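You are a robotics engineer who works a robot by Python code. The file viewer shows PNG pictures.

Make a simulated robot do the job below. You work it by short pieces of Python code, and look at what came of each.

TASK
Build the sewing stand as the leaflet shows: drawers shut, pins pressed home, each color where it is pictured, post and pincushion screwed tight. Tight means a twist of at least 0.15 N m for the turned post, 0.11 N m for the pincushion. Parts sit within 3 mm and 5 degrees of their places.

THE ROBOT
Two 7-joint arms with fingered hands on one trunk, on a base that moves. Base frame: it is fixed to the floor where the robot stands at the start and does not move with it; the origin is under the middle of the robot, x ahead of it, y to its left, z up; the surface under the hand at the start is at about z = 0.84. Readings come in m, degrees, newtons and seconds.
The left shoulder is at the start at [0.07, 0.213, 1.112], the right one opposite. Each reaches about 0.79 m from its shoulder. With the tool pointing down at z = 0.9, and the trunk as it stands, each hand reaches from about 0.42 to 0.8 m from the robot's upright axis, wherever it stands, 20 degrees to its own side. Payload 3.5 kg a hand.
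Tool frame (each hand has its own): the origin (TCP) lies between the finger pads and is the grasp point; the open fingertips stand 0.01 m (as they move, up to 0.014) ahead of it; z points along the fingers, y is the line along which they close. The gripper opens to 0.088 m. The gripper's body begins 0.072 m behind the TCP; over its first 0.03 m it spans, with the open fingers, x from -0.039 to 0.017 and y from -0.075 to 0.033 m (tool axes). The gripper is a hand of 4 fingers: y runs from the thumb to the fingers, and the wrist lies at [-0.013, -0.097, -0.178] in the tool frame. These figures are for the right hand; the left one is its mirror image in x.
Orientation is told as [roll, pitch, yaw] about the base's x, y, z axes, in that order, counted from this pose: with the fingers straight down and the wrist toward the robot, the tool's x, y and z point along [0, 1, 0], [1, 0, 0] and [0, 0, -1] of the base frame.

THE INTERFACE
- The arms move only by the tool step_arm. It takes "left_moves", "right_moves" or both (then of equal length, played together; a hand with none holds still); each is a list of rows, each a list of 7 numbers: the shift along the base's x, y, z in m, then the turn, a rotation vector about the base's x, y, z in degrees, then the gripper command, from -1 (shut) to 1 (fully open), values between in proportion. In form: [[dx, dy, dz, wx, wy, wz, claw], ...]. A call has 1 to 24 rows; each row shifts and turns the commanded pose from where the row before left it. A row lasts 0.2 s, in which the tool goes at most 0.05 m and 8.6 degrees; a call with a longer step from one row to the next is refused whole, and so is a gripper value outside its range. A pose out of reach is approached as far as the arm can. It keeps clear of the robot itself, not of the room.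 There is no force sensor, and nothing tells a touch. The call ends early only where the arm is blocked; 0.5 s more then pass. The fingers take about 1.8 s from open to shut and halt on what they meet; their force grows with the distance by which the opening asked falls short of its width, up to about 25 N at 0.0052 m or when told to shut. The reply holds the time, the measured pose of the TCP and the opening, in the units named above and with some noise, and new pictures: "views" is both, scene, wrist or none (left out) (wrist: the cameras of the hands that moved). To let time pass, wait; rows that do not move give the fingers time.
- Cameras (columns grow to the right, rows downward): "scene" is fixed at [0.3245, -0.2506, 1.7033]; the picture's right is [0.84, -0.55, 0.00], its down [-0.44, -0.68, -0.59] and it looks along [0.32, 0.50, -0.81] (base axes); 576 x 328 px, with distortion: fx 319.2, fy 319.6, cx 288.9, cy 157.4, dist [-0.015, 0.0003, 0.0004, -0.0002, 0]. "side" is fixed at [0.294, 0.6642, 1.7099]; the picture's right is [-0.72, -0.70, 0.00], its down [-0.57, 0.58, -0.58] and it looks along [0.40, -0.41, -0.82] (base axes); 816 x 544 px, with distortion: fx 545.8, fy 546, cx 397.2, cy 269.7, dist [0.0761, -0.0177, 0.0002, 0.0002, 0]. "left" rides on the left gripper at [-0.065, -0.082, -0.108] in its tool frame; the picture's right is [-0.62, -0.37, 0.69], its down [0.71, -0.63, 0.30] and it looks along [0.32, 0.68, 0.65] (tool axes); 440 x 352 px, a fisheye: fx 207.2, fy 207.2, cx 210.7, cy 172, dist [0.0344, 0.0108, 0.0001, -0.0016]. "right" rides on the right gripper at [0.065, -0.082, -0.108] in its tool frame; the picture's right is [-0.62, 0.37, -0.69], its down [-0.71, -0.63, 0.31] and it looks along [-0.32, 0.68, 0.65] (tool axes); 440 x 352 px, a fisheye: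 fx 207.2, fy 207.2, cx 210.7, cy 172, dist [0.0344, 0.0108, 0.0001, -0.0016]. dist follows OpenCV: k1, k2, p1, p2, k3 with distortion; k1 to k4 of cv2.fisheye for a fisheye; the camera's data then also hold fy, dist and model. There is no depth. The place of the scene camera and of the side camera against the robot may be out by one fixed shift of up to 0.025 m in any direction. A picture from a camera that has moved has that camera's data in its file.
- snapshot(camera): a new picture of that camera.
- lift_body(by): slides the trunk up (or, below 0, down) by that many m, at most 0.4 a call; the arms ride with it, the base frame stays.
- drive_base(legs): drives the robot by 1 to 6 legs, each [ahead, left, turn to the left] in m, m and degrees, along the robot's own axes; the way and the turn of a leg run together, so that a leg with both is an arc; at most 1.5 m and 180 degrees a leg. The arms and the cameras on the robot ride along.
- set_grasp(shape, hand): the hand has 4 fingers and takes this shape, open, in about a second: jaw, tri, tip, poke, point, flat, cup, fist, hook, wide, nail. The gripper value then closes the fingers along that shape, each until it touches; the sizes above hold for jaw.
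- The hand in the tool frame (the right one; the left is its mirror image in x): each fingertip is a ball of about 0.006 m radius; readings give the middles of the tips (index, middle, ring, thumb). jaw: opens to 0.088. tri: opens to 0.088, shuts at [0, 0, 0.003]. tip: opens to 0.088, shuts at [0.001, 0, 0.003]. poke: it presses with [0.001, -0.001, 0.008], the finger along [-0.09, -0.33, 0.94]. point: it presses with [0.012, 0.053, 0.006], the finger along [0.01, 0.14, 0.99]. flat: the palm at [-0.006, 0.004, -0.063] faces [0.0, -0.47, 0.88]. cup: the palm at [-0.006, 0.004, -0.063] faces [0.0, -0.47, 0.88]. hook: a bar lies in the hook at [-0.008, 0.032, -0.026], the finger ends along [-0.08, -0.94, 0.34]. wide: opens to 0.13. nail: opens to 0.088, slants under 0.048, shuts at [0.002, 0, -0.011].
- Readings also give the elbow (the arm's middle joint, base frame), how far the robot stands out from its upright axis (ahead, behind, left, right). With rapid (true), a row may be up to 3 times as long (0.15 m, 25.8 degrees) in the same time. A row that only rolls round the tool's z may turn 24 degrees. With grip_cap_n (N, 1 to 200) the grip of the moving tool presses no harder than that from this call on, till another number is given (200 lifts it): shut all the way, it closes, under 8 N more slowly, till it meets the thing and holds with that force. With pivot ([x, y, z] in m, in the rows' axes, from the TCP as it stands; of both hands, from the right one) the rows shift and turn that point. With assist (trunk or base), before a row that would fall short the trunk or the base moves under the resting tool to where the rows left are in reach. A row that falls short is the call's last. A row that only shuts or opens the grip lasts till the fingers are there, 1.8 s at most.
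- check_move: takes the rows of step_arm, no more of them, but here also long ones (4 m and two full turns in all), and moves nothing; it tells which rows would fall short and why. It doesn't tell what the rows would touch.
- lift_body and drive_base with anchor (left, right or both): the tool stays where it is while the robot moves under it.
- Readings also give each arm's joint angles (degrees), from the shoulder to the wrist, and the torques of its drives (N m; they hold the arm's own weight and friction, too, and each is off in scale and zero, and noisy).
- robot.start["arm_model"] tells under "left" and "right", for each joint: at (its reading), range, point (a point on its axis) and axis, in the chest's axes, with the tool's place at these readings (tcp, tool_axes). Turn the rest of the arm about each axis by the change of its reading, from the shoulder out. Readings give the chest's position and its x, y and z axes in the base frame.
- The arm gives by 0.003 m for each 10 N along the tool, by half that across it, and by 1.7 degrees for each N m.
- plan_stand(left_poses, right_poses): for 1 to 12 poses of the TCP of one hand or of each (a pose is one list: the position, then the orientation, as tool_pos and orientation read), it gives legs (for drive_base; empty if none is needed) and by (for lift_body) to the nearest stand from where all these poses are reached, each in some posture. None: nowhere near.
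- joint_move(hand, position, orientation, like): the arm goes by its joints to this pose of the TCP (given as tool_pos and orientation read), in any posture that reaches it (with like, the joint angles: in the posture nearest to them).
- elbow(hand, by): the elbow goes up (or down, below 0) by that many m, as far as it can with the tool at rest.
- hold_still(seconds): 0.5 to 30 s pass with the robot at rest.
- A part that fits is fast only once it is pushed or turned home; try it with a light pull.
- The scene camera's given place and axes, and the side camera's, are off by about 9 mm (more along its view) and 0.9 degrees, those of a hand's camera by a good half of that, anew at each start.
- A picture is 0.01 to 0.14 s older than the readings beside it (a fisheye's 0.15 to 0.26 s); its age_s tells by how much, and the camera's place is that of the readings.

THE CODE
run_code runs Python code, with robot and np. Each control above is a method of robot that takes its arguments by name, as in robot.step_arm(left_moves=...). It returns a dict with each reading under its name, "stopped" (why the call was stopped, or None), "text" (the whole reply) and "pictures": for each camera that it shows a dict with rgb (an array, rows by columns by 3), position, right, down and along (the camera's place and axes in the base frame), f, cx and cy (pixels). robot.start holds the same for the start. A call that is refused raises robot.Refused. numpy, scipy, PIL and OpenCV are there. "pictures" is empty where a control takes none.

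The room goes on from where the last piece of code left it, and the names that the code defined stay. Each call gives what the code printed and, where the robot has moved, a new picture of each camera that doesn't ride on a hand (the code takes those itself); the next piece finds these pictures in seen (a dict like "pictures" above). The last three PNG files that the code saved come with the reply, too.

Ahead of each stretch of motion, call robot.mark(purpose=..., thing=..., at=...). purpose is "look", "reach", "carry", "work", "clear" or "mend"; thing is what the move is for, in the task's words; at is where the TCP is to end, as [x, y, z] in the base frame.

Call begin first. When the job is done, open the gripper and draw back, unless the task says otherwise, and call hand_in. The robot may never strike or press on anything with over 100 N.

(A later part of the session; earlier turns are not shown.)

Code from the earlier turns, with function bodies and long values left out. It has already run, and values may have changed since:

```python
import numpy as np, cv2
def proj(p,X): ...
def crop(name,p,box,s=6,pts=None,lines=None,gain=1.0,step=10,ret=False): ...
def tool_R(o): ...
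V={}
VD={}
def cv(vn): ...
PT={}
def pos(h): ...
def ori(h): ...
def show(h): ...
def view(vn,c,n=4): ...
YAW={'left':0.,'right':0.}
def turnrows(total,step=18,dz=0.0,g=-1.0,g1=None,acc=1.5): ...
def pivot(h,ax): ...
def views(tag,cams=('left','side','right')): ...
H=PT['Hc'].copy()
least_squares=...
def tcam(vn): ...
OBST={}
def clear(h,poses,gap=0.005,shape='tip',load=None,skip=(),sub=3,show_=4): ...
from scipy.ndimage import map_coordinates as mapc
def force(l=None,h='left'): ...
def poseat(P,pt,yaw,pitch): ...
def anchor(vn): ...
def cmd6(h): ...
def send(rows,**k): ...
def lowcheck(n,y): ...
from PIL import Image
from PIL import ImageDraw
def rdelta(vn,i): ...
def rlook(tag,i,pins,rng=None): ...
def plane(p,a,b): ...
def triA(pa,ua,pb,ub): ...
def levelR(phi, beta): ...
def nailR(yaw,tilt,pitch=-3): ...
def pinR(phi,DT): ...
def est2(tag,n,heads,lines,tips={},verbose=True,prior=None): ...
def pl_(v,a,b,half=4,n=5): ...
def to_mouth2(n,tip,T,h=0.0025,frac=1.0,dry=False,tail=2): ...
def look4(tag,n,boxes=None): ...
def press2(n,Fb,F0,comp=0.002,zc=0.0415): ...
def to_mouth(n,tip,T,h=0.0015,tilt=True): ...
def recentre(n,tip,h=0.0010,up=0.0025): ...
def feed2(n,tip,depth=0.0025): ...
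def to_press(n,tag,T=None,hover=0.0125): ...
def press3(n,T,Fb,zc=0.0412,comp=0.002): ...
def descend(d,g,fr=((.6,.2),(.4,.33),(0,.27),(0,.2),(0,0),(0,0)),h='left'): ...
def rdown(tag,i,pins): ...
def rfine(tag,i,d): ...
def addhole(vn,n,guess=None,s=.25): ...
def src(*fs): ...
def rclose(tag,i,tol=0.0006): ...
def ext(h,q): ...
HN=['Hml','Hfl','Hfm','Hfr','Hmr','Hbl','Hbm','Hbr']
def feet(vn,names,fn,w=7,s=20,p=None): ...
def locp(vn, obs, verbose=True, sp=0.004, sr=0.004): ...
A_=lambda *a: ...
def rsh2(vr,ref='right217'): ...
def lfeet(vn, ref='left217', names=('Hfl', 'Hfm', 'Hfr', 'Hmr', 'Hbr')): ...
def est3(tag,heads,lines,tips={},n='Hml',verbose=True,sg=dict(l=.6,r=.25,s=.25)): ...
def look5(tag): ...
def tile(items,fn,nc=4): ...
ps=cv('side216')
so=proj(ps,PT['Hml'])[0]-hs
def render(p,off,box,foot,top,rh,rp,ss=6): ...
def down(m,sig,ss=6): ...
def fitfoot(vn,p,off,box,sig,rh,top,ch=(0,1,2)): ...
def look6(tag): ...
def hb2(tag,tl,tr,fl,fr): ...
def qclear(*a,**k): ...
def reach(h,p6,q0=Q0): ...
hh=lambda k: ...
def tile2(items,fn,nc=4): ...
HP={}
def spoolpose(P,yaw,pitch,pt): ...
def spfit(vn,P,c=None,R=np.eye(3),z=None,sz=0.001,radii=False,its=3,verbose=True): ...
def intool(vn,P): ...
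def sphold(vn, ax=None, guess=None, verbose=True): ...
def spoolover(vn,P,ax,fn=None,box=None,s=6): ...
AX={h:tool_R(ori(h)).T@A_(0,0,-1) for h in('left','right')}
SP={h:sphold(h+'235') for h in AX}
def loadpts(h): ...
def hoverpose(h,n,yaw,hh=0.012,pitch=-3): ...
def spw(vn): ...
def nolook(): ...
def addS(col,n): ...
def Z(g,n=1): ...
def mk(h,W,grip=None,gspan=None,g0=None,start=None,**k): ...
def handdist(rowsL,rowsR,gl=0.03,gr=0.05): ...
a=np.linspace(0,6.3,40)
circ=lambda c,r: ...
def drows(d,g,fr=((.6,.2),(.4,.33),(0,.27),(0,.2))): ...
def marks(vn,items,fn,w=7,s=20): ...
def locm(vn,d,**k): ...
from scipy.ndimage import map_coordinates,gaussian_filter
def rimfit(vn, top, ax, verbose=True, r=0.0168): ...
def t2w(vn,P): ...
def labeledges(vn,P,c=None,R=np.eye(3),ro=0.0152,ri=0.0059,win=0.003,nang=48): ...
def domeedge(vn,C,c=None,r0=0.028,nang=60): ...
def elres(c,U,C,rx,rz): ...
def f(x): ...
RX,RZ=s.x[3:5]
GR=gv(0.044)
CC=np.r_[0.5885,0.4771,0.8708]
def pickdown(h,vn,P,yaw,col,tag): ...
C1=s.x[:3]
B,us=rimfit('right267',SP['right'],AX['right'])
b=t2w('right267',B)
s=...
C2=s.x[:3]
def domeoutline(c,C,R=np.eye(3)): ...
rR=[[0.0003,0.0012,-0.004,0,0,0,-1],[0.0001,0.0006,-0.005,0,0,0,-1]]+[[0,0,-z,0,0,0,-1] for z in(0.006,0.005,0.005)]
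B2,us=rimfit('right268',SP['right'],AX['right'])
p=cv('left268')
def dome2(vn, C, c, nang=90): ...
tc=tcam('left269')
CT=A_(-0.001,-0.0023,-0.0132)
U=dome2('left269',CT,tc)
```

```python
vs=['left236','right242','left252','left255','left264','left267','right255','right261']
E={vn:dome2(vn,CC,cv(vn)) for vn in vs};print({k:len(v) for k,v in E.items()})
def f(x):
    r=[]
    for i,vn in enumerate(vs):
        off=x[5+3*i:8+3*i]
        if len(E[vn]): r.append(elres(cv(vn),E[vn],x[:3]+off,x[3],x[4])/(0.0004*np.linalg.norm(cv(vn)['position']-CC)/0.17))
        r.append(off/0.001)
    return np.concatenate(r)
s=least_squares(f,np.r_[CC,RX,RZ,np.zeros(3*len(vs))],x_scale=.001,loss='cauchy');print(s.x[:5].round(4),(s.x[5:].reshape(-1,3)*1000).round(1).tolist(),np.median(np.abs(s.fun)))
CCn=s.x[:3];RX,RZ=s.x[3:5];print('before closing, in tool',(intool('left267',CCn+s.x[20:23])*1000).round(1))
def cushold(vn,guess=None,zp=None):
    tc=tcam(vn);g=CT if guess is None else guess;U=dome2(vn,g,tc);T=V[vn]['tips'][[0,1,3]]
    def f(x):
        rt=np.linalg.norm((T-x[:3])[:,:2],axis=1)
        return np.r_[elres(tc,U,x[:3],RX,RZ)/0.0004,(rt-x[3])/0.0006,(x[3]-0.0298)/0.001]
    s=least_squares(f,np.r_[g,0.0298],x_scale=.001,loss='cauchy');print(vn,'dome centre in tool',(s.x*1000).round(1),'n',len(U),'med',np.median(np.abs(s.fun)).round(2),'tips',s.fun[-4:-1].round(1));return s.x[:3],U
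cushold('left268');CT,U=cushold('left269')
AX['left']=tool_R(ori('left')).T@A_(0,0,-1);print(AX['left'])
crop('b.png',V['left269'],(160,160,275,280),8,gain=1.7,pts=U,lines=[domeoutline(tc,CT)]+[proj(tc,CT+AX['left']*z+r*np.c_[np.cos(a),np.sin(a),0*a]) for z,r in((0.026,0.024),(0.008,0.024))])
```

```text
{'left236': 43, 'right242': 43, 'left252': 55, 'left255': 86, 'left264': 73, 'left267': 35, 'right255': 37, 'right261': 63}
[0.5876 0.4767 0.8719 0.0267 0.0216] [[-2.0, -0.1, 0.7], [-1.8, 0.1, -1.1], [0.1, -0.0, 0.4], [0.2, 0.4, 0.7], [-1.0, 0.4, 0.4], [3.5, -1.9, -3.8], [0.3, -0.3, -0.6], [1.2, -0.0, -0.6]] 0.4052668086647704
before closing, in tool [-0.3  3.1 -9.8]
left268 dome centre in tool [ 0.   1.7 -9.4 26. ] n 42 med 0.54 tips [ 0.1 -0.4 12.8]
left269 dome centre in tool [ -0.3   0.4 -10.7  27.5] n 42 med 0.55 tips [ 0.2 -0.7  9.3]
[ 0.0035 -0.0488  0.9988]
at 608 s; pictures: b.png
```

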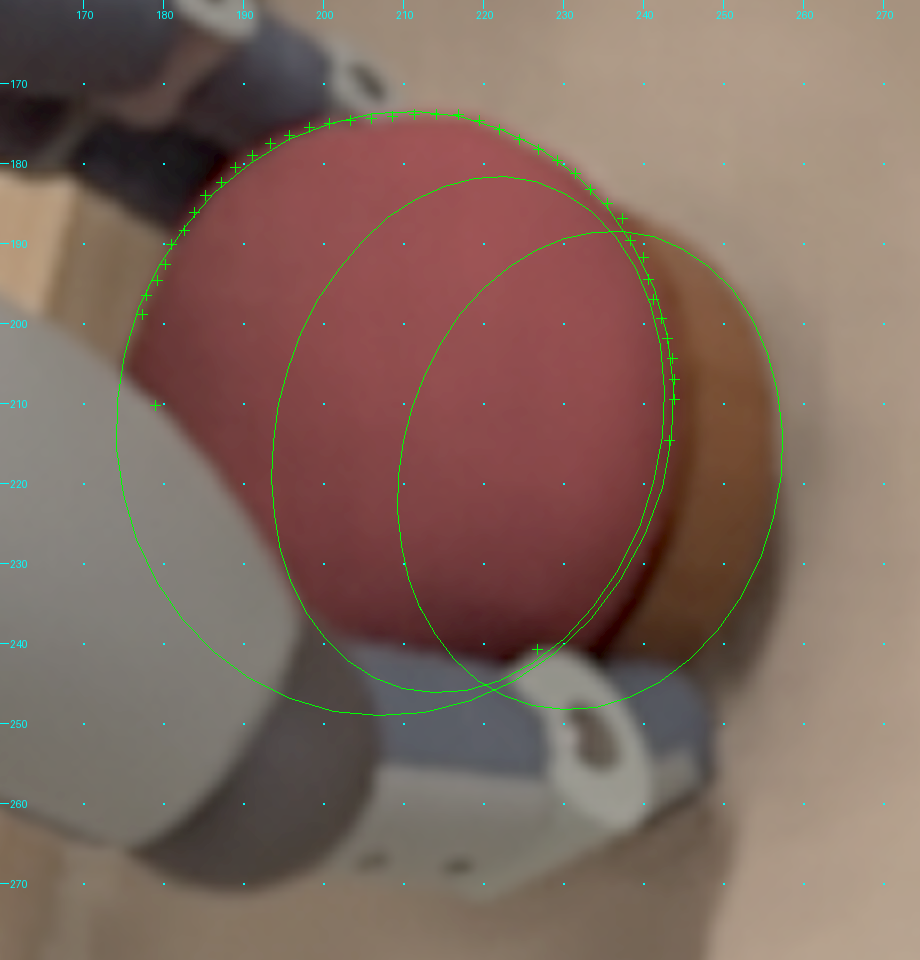

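```python
RX=0.0268
def cushold(vn,guess=None,z0=-0.0138):
    tc=tcam(vn);g=CT if guess is None else guess;U=dome2(vn,g,tc);U=U[(U[:,1]<182)];T=V[vn]['tips'][[0,1,3]]
    def f(x):
        rt=np.linalg.norm((T-x[:3]-AX['left']*0.016)[:,:2],axis=1)
        return np.r_[elres(tc,U,x[:3],RX,RZ)/0.001,(rt-x[3])/0.0005,(x[3]-0.0298)/0.002,(x[2]-z0)/0.0007]
    s=least_squares(f,np.r_[g,0.0298],x_scale=.001);print(vn,'dome centre in tool',(s.x*1000).round(1),'n',len(U),'tips',s.fun[-5:-2].round(1));return s.x[:3],U
CT=A_(-0.001,-0.0023,-0.0132)
for vn in('left268','left269'): c_,U=cushold(vn)
CT=c_;CB=CT+AX['left']*(CCn[2]-0.842);print('bottom in tool',CB.round(4))
addS('blue','Hbr');OBST.pop('cushion')
STUD=H[2]+0.133
def cuspose(hh,yaw): return poseat(np.r_[H[:2],STUD+hh],CB,yaw,-3)
cl=np.array([np.r_[CT+AX['left']*z+0.019*A_(np.cos(t_),np.sin(t_),0),0.006] for z in(0.0,0.024) for t_ in np.arange(12)*np.pi/6])
c=cmd6('left');up=c.copy();up[2]=0.97
hC=cuspose(0.010,40)
for W in ([up,[0.60,0.42,1.05,0,-3,-25],[0.59,0.32,1.082,0,-3,20],hC+[0,0,0.012,0,0,0],hC],):
    rL,pL=mk('left',W,rad=[0.04,0.05,0.04,0.01]);clear('left',pL,gap=0.048,shape='tri',load=cl,show_=5)
    print(len(rL),robot.check_move(left_moves=rL+[[0,0,-0.022,0,0,0,-1]])['text'][:200])
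    print([np.degrees(reach('left',x)[0]).round(0)[3] for x in pL])
c=cmd6('right');upR=c.copy();upR[2]=0.985
park=A_(0.56,0.07,0.965,0,-3,80)
rR,pR=mk('right',[upR,[0.63,0.12,0.99,0,-3,55],park],g0=GR,rad=[0.012,0.05]);clear('right',pR,gap=0.044,shape='tri',skip=('Sblue','Pbr'))
print(len(rR),robot.check_move(right_moves=rR)['text'][:100]);handdist(rL,rR,0.048,0.044)
for yw in (60,45,30,0,-45,-90,-135,-180,-200,-220,-240):
    q,e=reach('left',cuspose(-0.005,yw));print(yw,np.degrees(q).round(0),round(e,4),end=' ');clear('left',[cuspose(-0.01,yw)]*2,gap=0.07,shape='tri',skip=('post','stud','stand'),show_=2)
```

```text
left268 dome centre in tool [ -1.1  -1.5 -13.4  29.8] n 18 tips [-0.   0.2 -0.2]
left269 dome centre in tool [ -1.   -1.8 -13.5  30.2] n 18 tips [ 0.3 -0.1 -0.2]
bottom in tool [-0.0009 -0.0033  0.0164]
clear [('stud', 13, 16.0, [-0.001, -0.022, 0.011]), ('post', 18, 16.0, [-0.001, -0.022, 0.011]), ('stand', 61, 0.0, [-0.007, 0.041, -0.033]), ('Swhite', 82, 2.3, [-0.007, 0.041, -0.033]), ('Sblack', 86, 3.3, [-0.007, 0.04, -0.01])]
16 every row is in reach
left fingertips at the last pose, as now bent (base frame): [[0.614, 0.291, 1.036], [0.604, 0.302, 1.036], [0.57, 0.291, 1.091], [0.563, 0.258, 1.033]]
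[np.float64(117.0), np.float64(118.0), np.float64(119.0), np.float64(119.0), np.float64(120.0), np.float64(122.0), np.float64(123.0), np.float64(125.0), np.float64(126.0), np.float64(126.0), np.float64(125.0), np.float64(123.0), np.float64(120.0), np.float64(116.0), np.float64(111.0), np.float64(107.0), np.float64(108.0)]
clear [('Spurple', 20, 0.0, [0.007, 0.039, -0.01]), ('Sgreen', 20, 0.0, [-0.0, -0.036, -0.014]), ('stand', 26, 0.0, [-0.0, -0.028, 0.002]), ('Pmr', 30, 0.0, [-0.0, -0.035, -0.03])]
9 every row is in reach
right fingertips at the last pose, as now bent (base frame): [[0.559, 0.09, 0.
hands apart [205, 204, 222, 242, 250, 252, 259, 245, 220, 195, 172, 152, 132, 114, 102, 93]
60 [151. -13.  52.  99.  78. -38.  53.] 0.0002 clear [('Pmr', 84, 0.0, [0.0, -0.041, 0.002]), ('Pml', 84, 0.0, [0.008, 0.041, 0.003])]
45 [150.  -4.  58. 107.  78. -26.  46.] 0.0002 clear [('Pml', 88, 0.0, [0.008, 0.041, 0.003]), ('Pfm', 88, 0.0, [0.0, -0.041, 0.002])]
30 [148.   4.  64. 114.  78. -15.  37.] 0.0001 clear [('Pfm', 84, 0.0, [0.0, -0.041, 0.002]), ('Pbm', 85, 0.0, [-0.007, 0.041, 0.003])]
0 [145.  21.  67. 123.  68.  -2.  10.] 0.0 clear [('Pfm', 81, 0.0, [0.0, -0.041, 0.002]), ('Pbm', 83, 0.0, [-0.007, 0.041, 0.003])]
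-45 [139.  40.  64. 121.  44. -10. -45.] 0.0 clear [('Pml', 88, 0.0, [0.0, -0.041, 0.002]), ('Pbm', 88, 0.0, [0.008, 0.041, 0.003])]
-90 [133.  38.  60. 104.  32. -43. -90.] 0.0002 clear [('Pml', 81, 0.0, [0.0, -0.041, 0.002]), ('Pmr', 83, 0.0, [-0.007, 0.041, 0.003])]
-135 [ 133.   19.   46.   83.   23.  -80. -126.] 0.0 clear [('Pmr', 88, 0.0, [0.008, 0.041, 0.003]), ('Pbm', 88, 0.0, [0.0, -0.041, 0.002])]
-180 [ 134.   -2.   28.   71.   -5. -104. -148.] 0.0 clear [('Pbm', 81, 0.0, [0.0, -0.041, 0.002]), ('Pfm', 83, 0.0, [-0.007, 0.041, 0.003])]
-200 [ 135.   -8.   22.   69.  -22. -109. -152.] 0.0001 clear [('Pbm', 83, 0.0, [0.0, -0.041, 0.002]), ('Pfm', 83, 0.0, [0.008, 0.041, 0.003])]
-220 [ 144.  -18.   12.   74.   -8. -104.  167.] 0.0243 clear [('Pfm', 86, 0.0, [0.008, 0.041, 0.003]), ('Pbm', 87, 0.0, [0.0, -0.041, 0.002])]
-240 [147. -18.  36.  86.  79. -72.  86.] 0.0526 clear [('Pmr', 84, 0.0, [0.0, -0.041, 0.002]), ('Pml', 85, 0.0, [-0.007, 0.041, 0.003])]
at 608 s; pictures: scene, side
```

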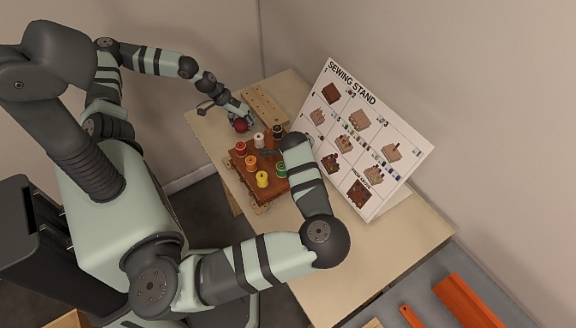

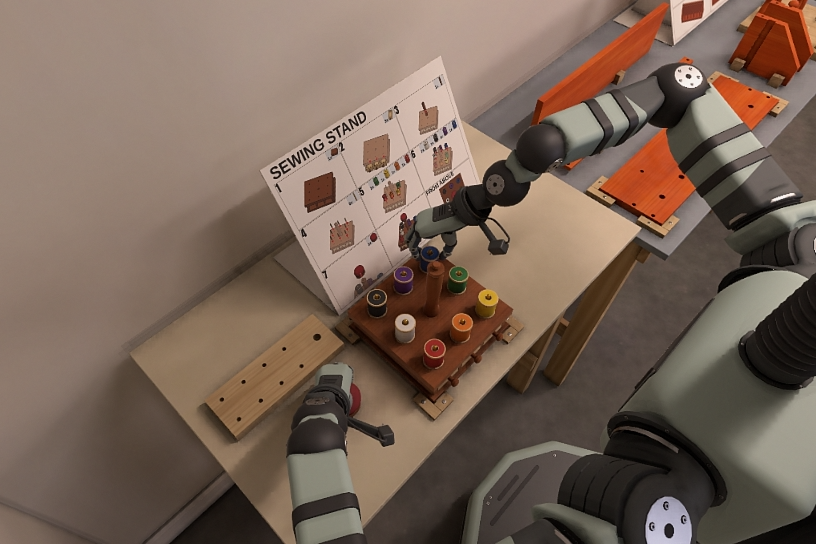

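```python
robot.mark(purpose='clear',thing='blue spool',at=[float(v) for v in upR[:3]])
send({'right':Z(GR,2)});show('right')
robot.mark(purpose='carry',thing='pincushion to the top of the post, while the right hand draws back',at=[float(v) for v in hC[:3]])
send({'left':Z(-1,1)+rL+Z(-1,2),'right':rR},grip_cap_n=8);YAW['left']=40;YAW['right']=80;show('left');show('right')
views(270)
Image.fromarray(V['right270']['rgb']).resize((1100,880),Image.LANCZOS).save('a.png')
Image.fromarray(V['left270']['rgb']).resize((1100,880),Image.LANCZOS).save('b.png')
c_,U=cushold('left270')
```

```text
right t 609.4 pos [0.6539 0.2097 0.9365] ori [ 0.1 -2.7 39.8] gap 0.0434 q [107.0, 25.5, 80.1, 104.3, 52.9, 11.4, -51.0] stop None chest [0.1418, 0.2066, 1.1098]
left t 614.2 pos [0.589  0.2801 1.0608] ori [ 0.4 -3.3 39.9] gap 0.0442 q [154.8, -2.6, 56.4, 109.0, 73.7, -26.0, 41.6] stop None chest [0.1419, 0.2045, 1.1084]
right t 614.2 pos [0.5636 0.0726 0.965 ] ori [-0.1 -3.4 79.8] gap 0.0434 q [113.0, 57.8, 79.2, 117.7, 50.5, -24.9, -96.7] stop None chest [0.1419, 0.2045, 1.1084]
left270 dome centre in tool [ -0.9  -1.7 -13.1  29.3] n 18 tips [-1.1  1.3 -0.3]
at 614 s; pictures: scene, side, a.png, b.png
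```

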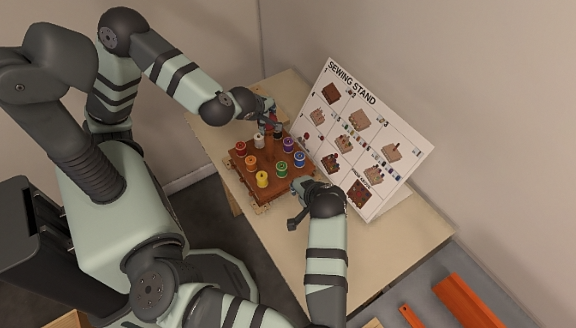

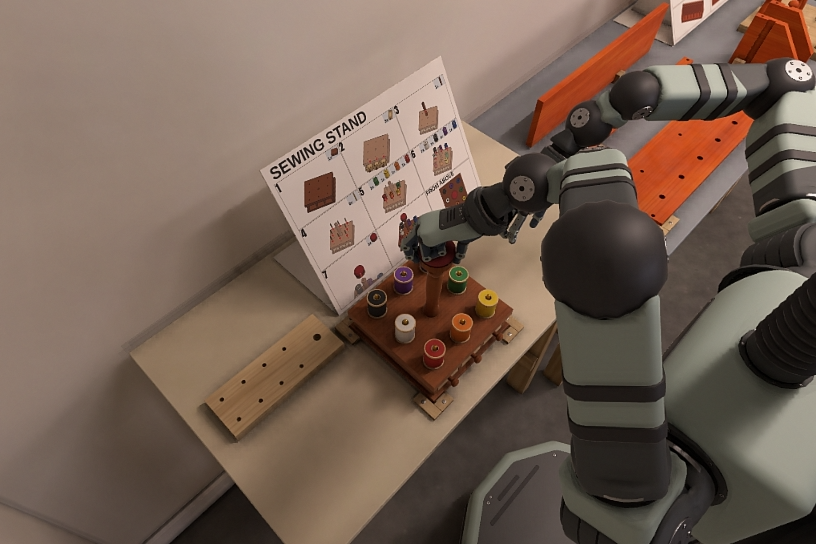

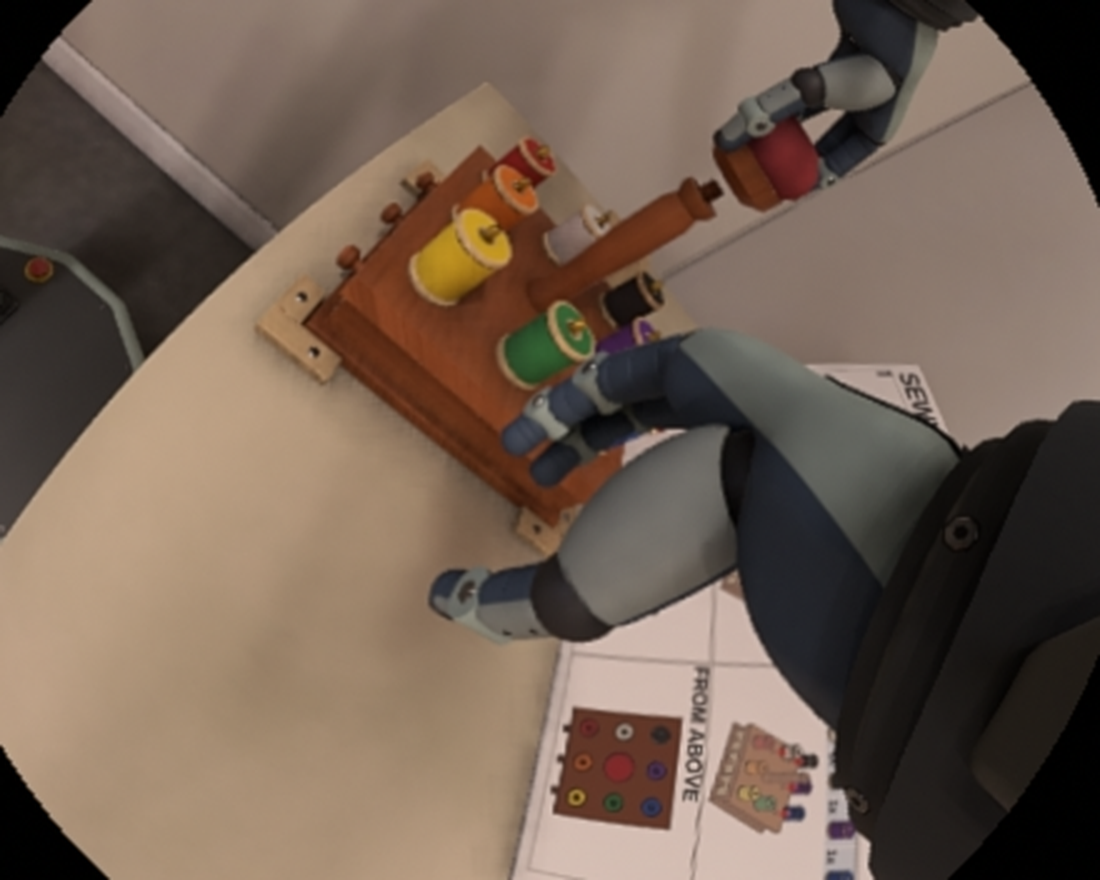

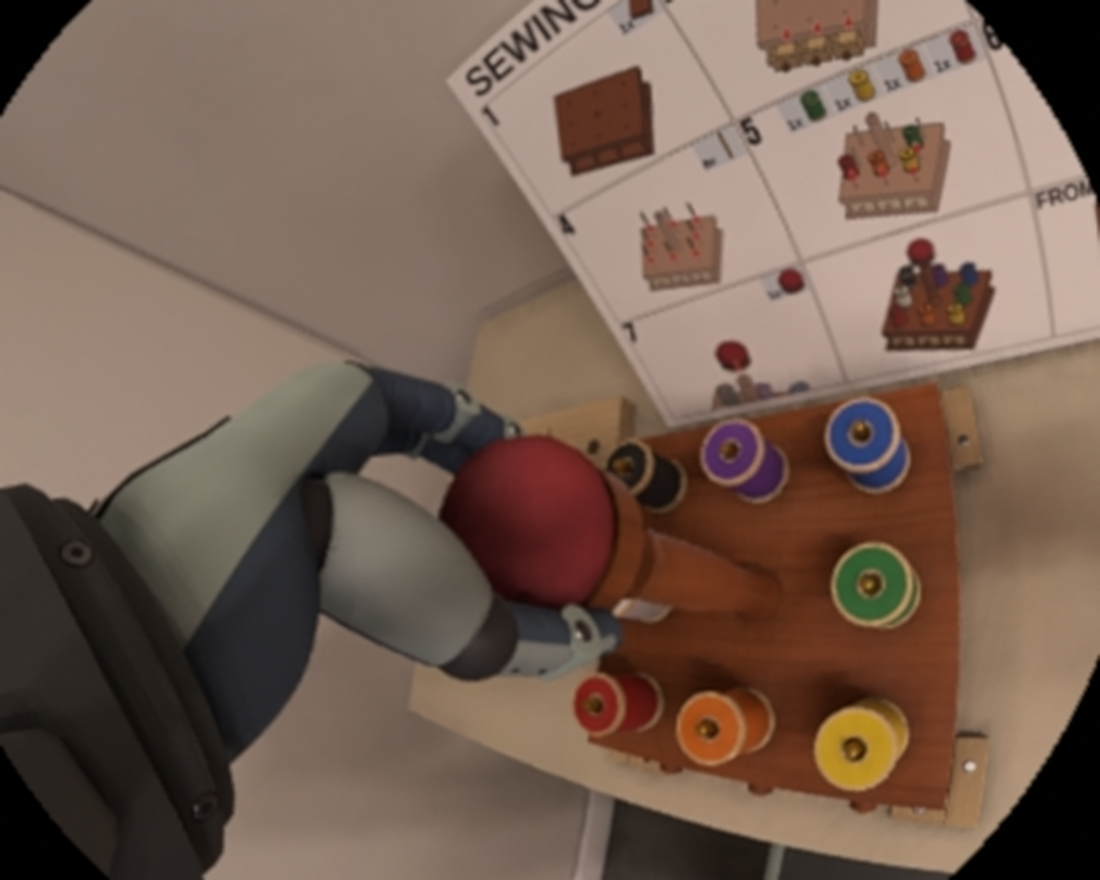

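```python
def marks2(vn,items,fn,w=9,s=15,sh=(0,0)):
    p=cv(vn);ims=[]
    for k in items:
        X=HP[k[1:]] if k[0]=='^' else PT[k]
        u=proj(p,X)[0];c=(u+sh).round().astype(int);im=crop('x.png',V[vn],(c[0]-w,c[1]-w,c[0]+w,c[1]+w),s,gain=1.6,pts=[u],step=5,ret=True)
        ImageDraw.Draw(im).text((5,im.height-12),k+' %.1f %.1f'%tuple(u),fill=(255,255,0));ims.append(im)
    nc=4;O=Image.new('RGB',(nc*ims[0].width,((len(ims)-1)//nc+1)*ims[0].height))
    for i,im in enumerate(ims): O.paste(im,((i%nc)*im.width,(i//nc)*im.height))
    O.save(fn)
marks2('left270',['^Hbl','^Hbm','^Hbr','^Hmr','^Hfl','^Hfm','^Hfr','Cbr','Cfr','Cfl','big'],'a.png',sh=(-1,2))
crop('b.png',V['right270'],(255,35,340,110),13,gain=1.6)
marks2('right270',['^Hfr','^Hmr','^Hfm','^Hbl','Cfr','Cfl','^Hfl','^Hml'],'c.png',w=7,s=20)
```

```text
at 614 s; pictures: a.png, b.png, c.png
```

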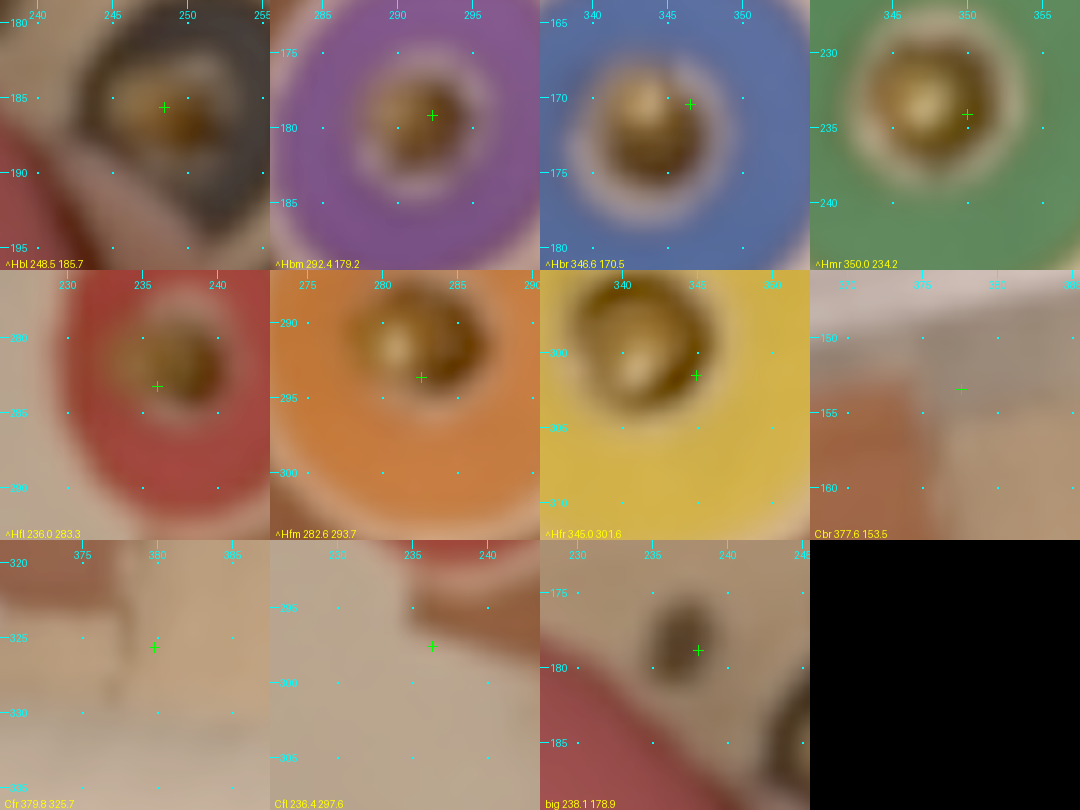

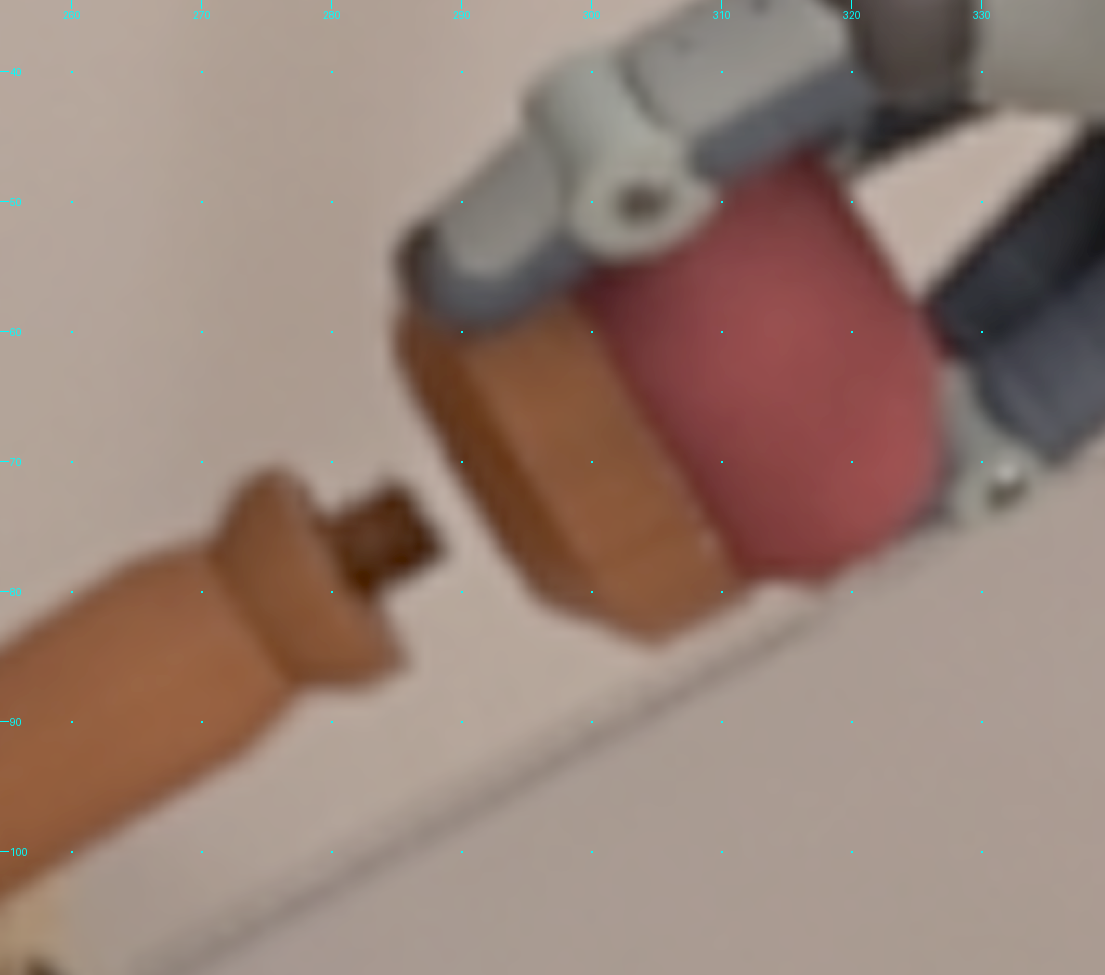

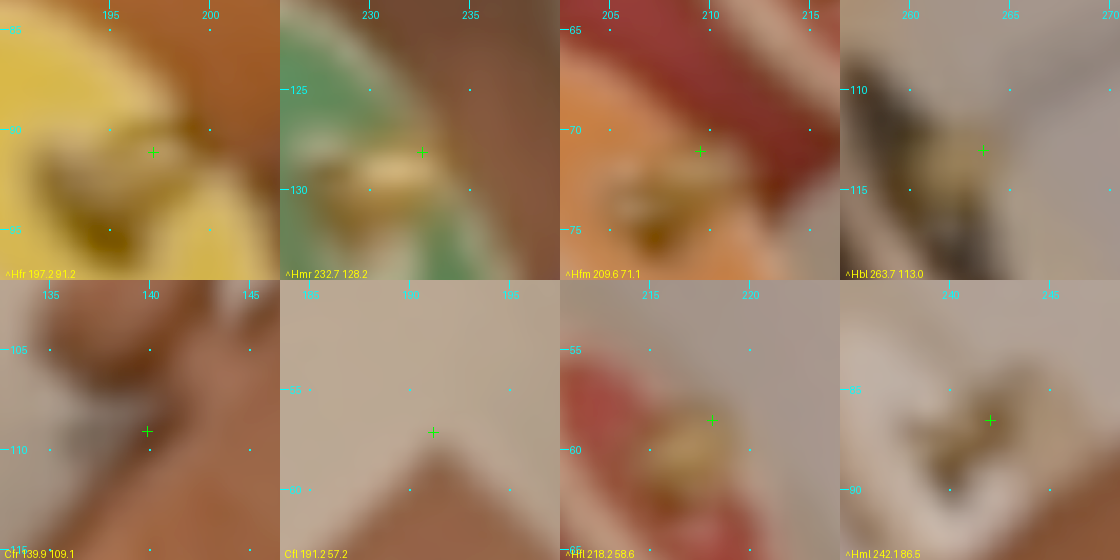

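```python
locm('left270',{'^Hbl':(246.7,185.3),'^Hbm':(290.2,178.7),'^Hbr':(343.5,170.2),'^Hmr':(346.8,233.4),'^Hfl':(234.5,281.7),'^Hfm':(280.2,291.5),'^Hfr':(341.2,300.5),'Cbr':(374.8,152.2),'Cfr':(377.7,323.3),'Cfl':(234.4,296.3),'big':(236.9,178.3)})
locm('right270',{'^Hfr':(197.6,91.3),'^Hmr':(232.3,128.8),'^Hfm':(210,72),'Cfl':(191.3,57.6),'Cfr':(140.3,109.6),'^Hfl':(218.2,59.3),'^Hbl':(263.5,113.3)})
CT=c_;CB=CT+AX['left']*0.030
b=t2w('left270',CB);t=t2w('left270',CT);print('bottom',b.round(4),'dome',t.round(4),'bottom-stud',((b-np.r_[H[:2],STUD])*1000).round(1))
p=cv('right270');ax=(t-b)/np.linalg.norm(t-b)
L=[proj(p,circ(np.r_[H[:2],STUD],.0055)),proj(p,circ(np.r_[H[:2],H[2]+0.123],.015)),proj(p,np.array([H,np.r_[H[:2],STUD+0.06]])),proj(p,circ(b,.019)),proj(p,circ(b+ax*0.006,.026)),proj(p,circ(b+ax*0.019,.026)),domeoutline(p,t)]
crop('b.png',V['right270'],(255,35,340,110),13,gain=1.6,lines=L)
p=cv('left270');L=[proj(p,circ(np.r_[H[:2],H[2]+z],r)) for z,r in((0,0.0125),(0.09,0.0135),(0.123,0.015))]+[proj(p,circ(b+ax*0.006,.026)),domeoutline(p,t)]
crop('a.png',V['left270'],(170,165,325,270),7,gain=1.7,lines=L)
```

```text
left270 [ 1.9  0.7 -2.5] [-0.02  0.08  0.13] res [[-0.2, -0.4], [-0.4, -0.4], [-0.1, -0.8], [0.1, -0.8], [-0.2, 0.0], [0.1, 0.4], [0.8, -1.0], [0.1, 0.4], [-0.3, 0.6], [0.6, -0.0], [-0.2, 0.0]] vis-read [-2.4 -1.7 -0.9]
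right270 [-0.2 -0.2 -1.1] [ 0.02  0.02 -0.03] res [[-0.2, 0.5], [0.3, -0.2], [-0.3, -0.3], [0.0, 0.0], [0.0, -0.0], [0.0, -0.2], [0.1, 0.1]] vis-read [-2.7 -0.8 -0.4]
bottom [0.5856 0.2762 1.0426] dome [0.5856 0.2758 1.0726] bottom-stud [0.1 2.2 8.9]
at 614 s; pictures: b.png, a.png
```

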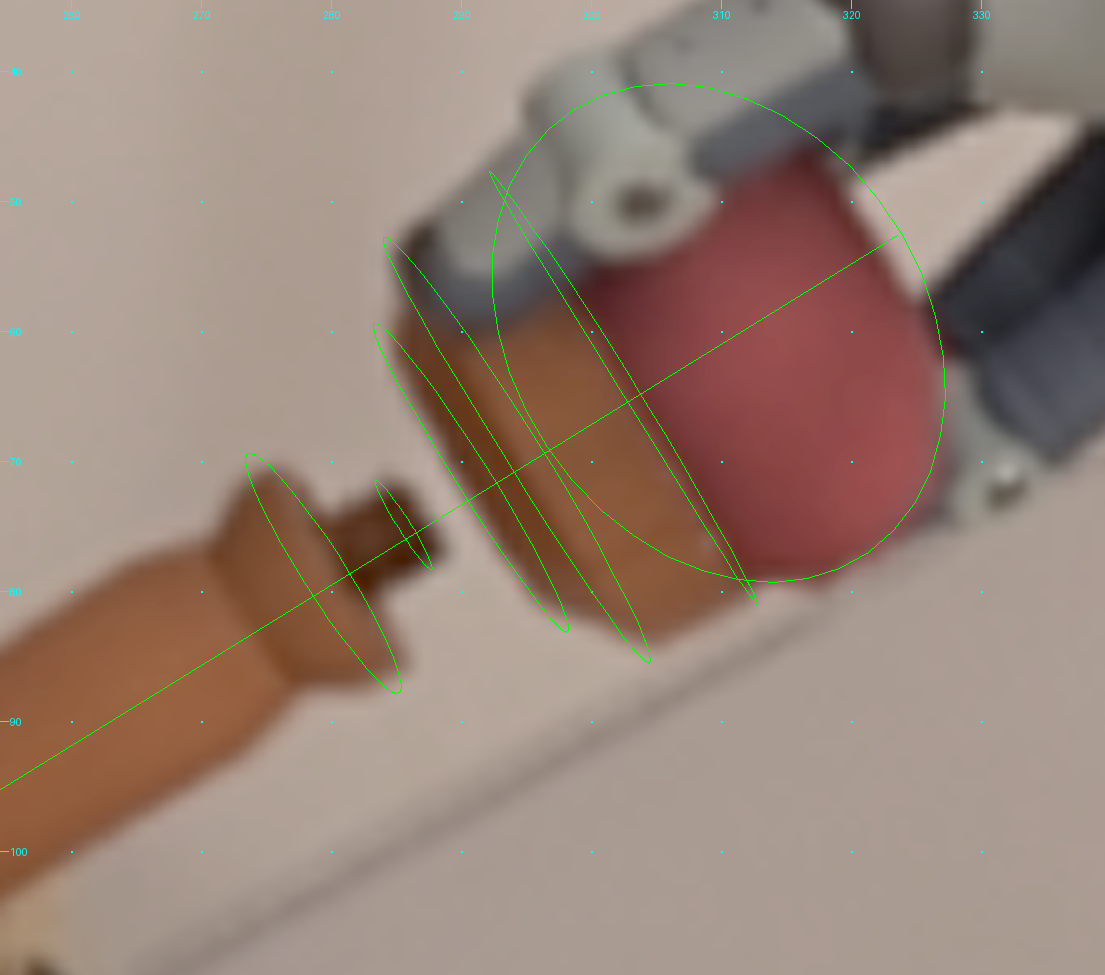

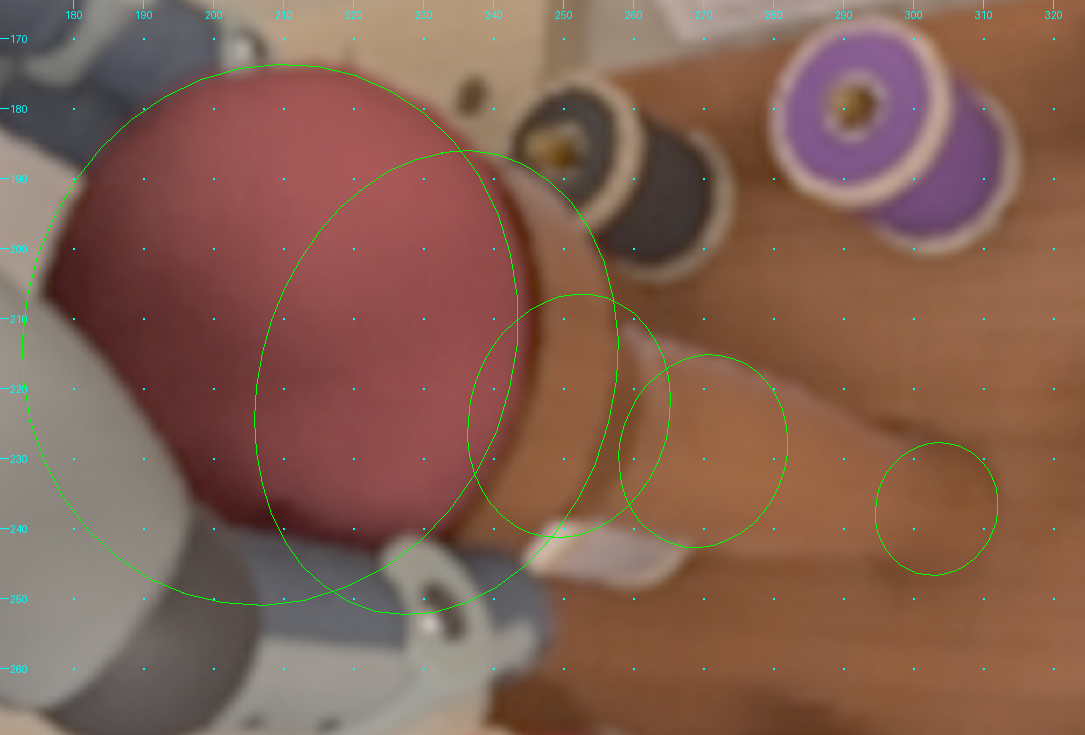

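```python
view('side270b','side',n=8)
print(type(ps),type(so),so)
p=ps
U=proj(p,np.array([HP[k] for k in HN]));print(dict(zip(HN,U.round(1).tolist())))
L=[proj(p,circ(np.r_[H[:2],H[2]+z],r)) for z,r in((0,0.0125),(0.123,0.0138))]+[proj(p,circ(b+ax*0.006,.025)),proj(p,circ(b+ax*0.019,.025)),domeoutline(p,t)]
i1=crop('x.png',V['side270b'],(390,230,480,330),7,gain=1.6,lines=L,pts=U,ret=True);i2=crop('x.png',V['side270b'],(390,230,480,330),7,gain=1.6,ret=True)
O=Image.new('RGB',(1260,700));O.paste(i1,(0,0));O.paste(i2,(630,0));O.save('a.png')
```

```text
<class 'dict'> <class 'numpy.ndarray'> [-0.0506 -0.0394]
{'Hml': [404.6, 319.8], 'Hfl': [434.3, 345.7], 'Hfm': [462.2, 319.4], 'Hfr': [488.3, 294.1], 'Hmr': [458.9, 271.2], 'Hbl': [375.9, 294.9], 'Hbm': [403.5, 271.9], 'Hbr': [430.0, 249.8]}
at 614 s; pictures: a.png
```

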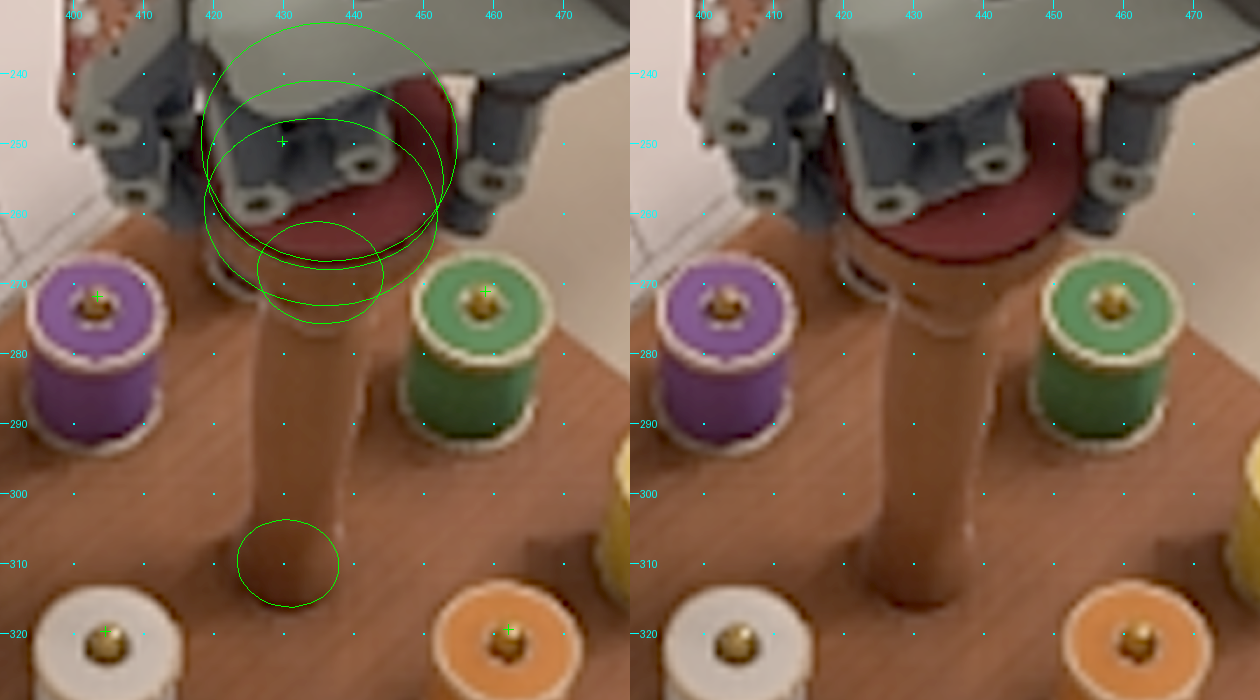

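```python
anchor('left270');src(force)
try: print('free',force())
except Exception as e: print(e)
robot.mark(purpose='carry',thing='pincushion onto the stud',at=[0.5893,0.2778,1.0508])
send({'left':[[0.0002,-0.0016,-0.002,0,0,0,-1],[0.0001,-0.0007,-0.0025,0,0,0,-1],[0,0,-0.0027,0,0,0,-1],[0,0,-0.0028,0,0,0,-1]]+Z(-1,2)});show('left')
views(271,('left','right'))
try: print('now',force())
except Exception as e: print(e)
c_,U=cushold('left271',z0=-0.0131)
VD['right271']=VD['right270'];p=cv('right270')
def cl_(dz=0.0,dx=0.):
    b_=np.r_[H[0]+dx,H[1],STUD+0.0015+dz];z=A_(0,0,1)
    return [proj(p,np.array([H+[0,0,0.09],np.r_[H[:2],STUD+0.06]])),proj(p,circ(b_,.0165)),proj(p,circ(b_+z*0.006,.025)),proj(p,circ(b_+z*0.019,.025))]
crop('b.png',V['right271'],(255,40,335,110),13,gain=1.6,lines=cl_(-0.002))
```

```text
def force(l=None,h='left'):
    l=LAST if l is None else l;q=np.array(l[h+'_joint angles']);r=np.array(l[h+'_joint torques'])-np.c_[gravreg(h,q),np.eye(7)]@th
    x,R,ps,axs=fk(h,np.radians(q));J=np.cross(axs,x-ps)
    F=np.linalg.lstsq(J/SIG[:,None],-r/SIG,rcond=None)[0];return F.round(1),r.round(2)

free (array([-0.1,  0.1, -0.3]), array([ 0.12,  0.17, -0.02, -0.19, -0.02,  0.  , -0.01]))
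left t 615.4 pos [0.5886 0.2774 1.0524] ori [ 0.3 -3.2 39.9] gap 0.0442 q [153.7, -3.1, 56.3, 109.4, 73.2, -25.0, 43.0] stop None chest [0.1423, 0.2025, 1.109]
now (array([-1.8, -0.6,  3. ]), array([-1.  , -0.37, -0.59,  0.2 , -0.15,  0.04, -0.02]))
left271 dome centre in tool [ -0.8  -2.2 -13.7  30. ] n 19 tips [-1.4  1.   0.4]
at 615 s; pictures: scene, side, b.png
```

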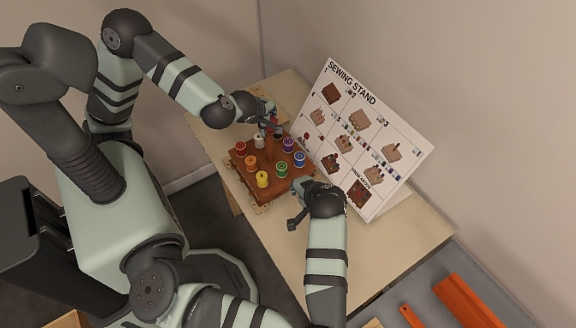

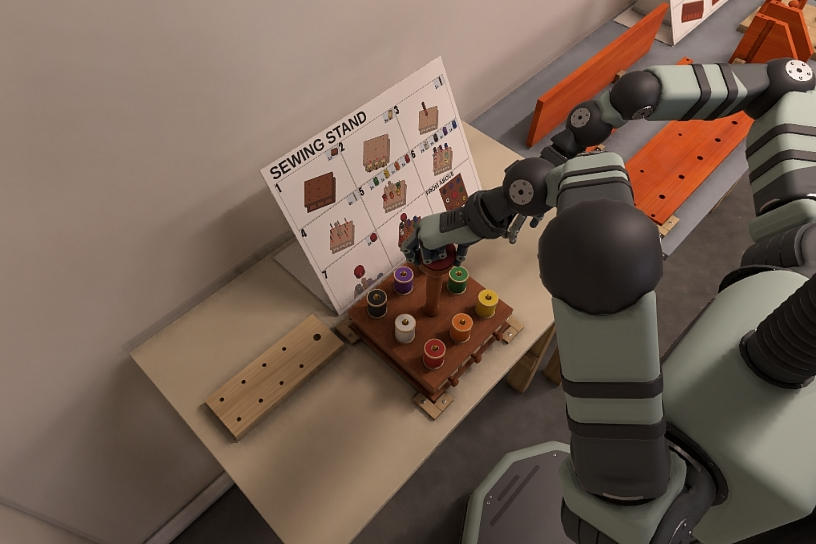

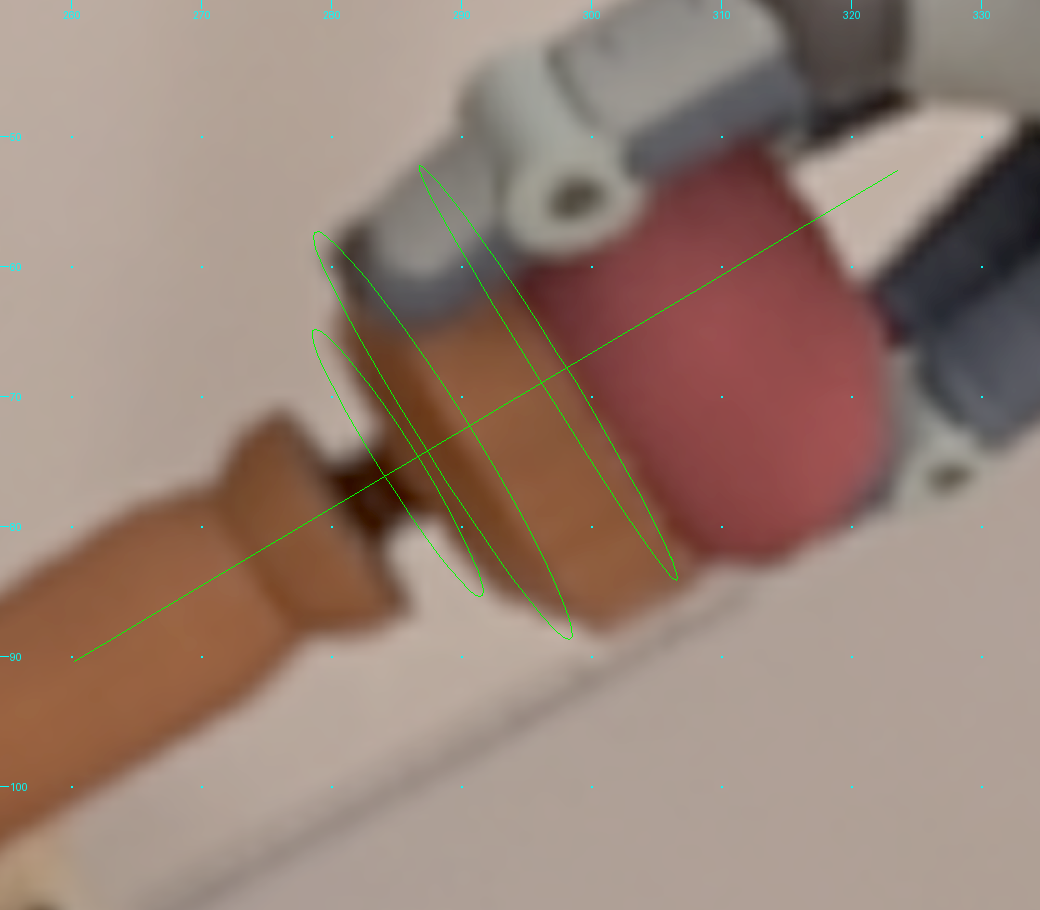

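```python
AXC=A_(-0.0009,-0.0026,0.0)
def gapmeas(vn,ref='right271',show_=True):
    A=cv2.cvtColor(V[ref]['rgb'],cv2.COLOR_RGB2GRAY).astype(np.float32);B=cv2.cvtColor(V[vn]['rgb'],cv2.COLOR_RGB2GRAY).astype(np.float32);out=[]
    for (x0,y0,x1,y1),g in (((255,68,279,100),(0,0)),((293,79,310,92),GM)):
        M=np.eye(2,3,dtype=np.float32);M[:,2]=x0+g[0],y0+g[1]
        try: cc,M=cv2.findTransformECC(A[y0:y1,x0:x1],B,M,cv2.MOTION_TRANSLATION,(3,60,1e-5),None,1);out.append((M[:,2]-[x0,y0],cc))
        except cv2.error: out.append((np.full(2,np.nan),0))
    d=out[1][0]-out[0][0];k=1.47
    print(vn,'post px',out[0][0].round(2),'cushion down %.2f mm, across %.2f mm'%(-(d@[0.855,-0.52])*k,(d@[0.52,0.855])*k),'cc',round(out[0][1],3),round(out[1][1],3));return out[1][0]
GM=(0,0)
def look(tag,fn='b.png'):
    views(tag,('left','right'));print('force',force()[0]);gapmeas('right'+str(tag))
    i1=crop('x.png',V['right'+str(tag)],(255,40,335,110),9,gain=1.6,ret=True);i2=crop('x.png',V['left'+str(tag)],(160,155,300,281),5,gain=1.6,ret=True)
    O=Image.new('RGB',(1420,630));O.paste(i1,(0,0));O.paste(i2,(720,0));O.save(fn)
    print('tips',(V['left'+str(tag)]['tips'][[0,1,3]]*1000).round(1).tolist(),'axis at',(pos('left')+tool_R(ori('left'))@AXC).round(4))
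print('axis at',(pos('left')+tool_R(ori('left'))@AXC).round(4))
def turn2(total,dz,step=16,g=-1.,cap=None,tail=2,dxy=(0,0)):
    rows=turnrows(total,step,dz,g)
    n=len(rows)
    for r in rows: r[0]+=dxy[0]/n;r[1]+=dxy[1]/n
    kw={} if cap is None else dict(grip_cap_n=cap)
    t=robot.check_move(left_moves=rows,pivot=pivot('left',AXC))['text'] if False else ''
    send({'left':rows+Z(g,tail)},pivot=pivot('left',AXC),force_=True,**kw);YAW['left']+=total;show('left')
robot.mark(purpose='work',thing='screw the pincushion onto the post',at=[0.586,0.274,1.043])
turn2(-110,-0.001,step=14);look(272)
```

```text
axis at [0.5872 0.275  1.0523]
left t 618.1 pos [0.5894 0.2724 1.0493] ori [  0.3  -3.2 -69.7] gap 0.0442 q [144.4, 38.3, 50.4, 113.0, 25.6, -29.0, -67.4] stop None chest [0.1418, 0.2045, 1.1075]
force [0.6 0.4 2.4]
right272 post px [0.09 0.06] cushion down -4.66 mm, across 11.72 mm cc 0.994 0.821
tips [[-6.3, 25.8, 3.7], [6.9, 24.4, 3.2], [0.0, -34.0, 1.8]] axis at [0.5877 0.2745 1.0492]
at 618 s; pictures: scene, side, b.png
```

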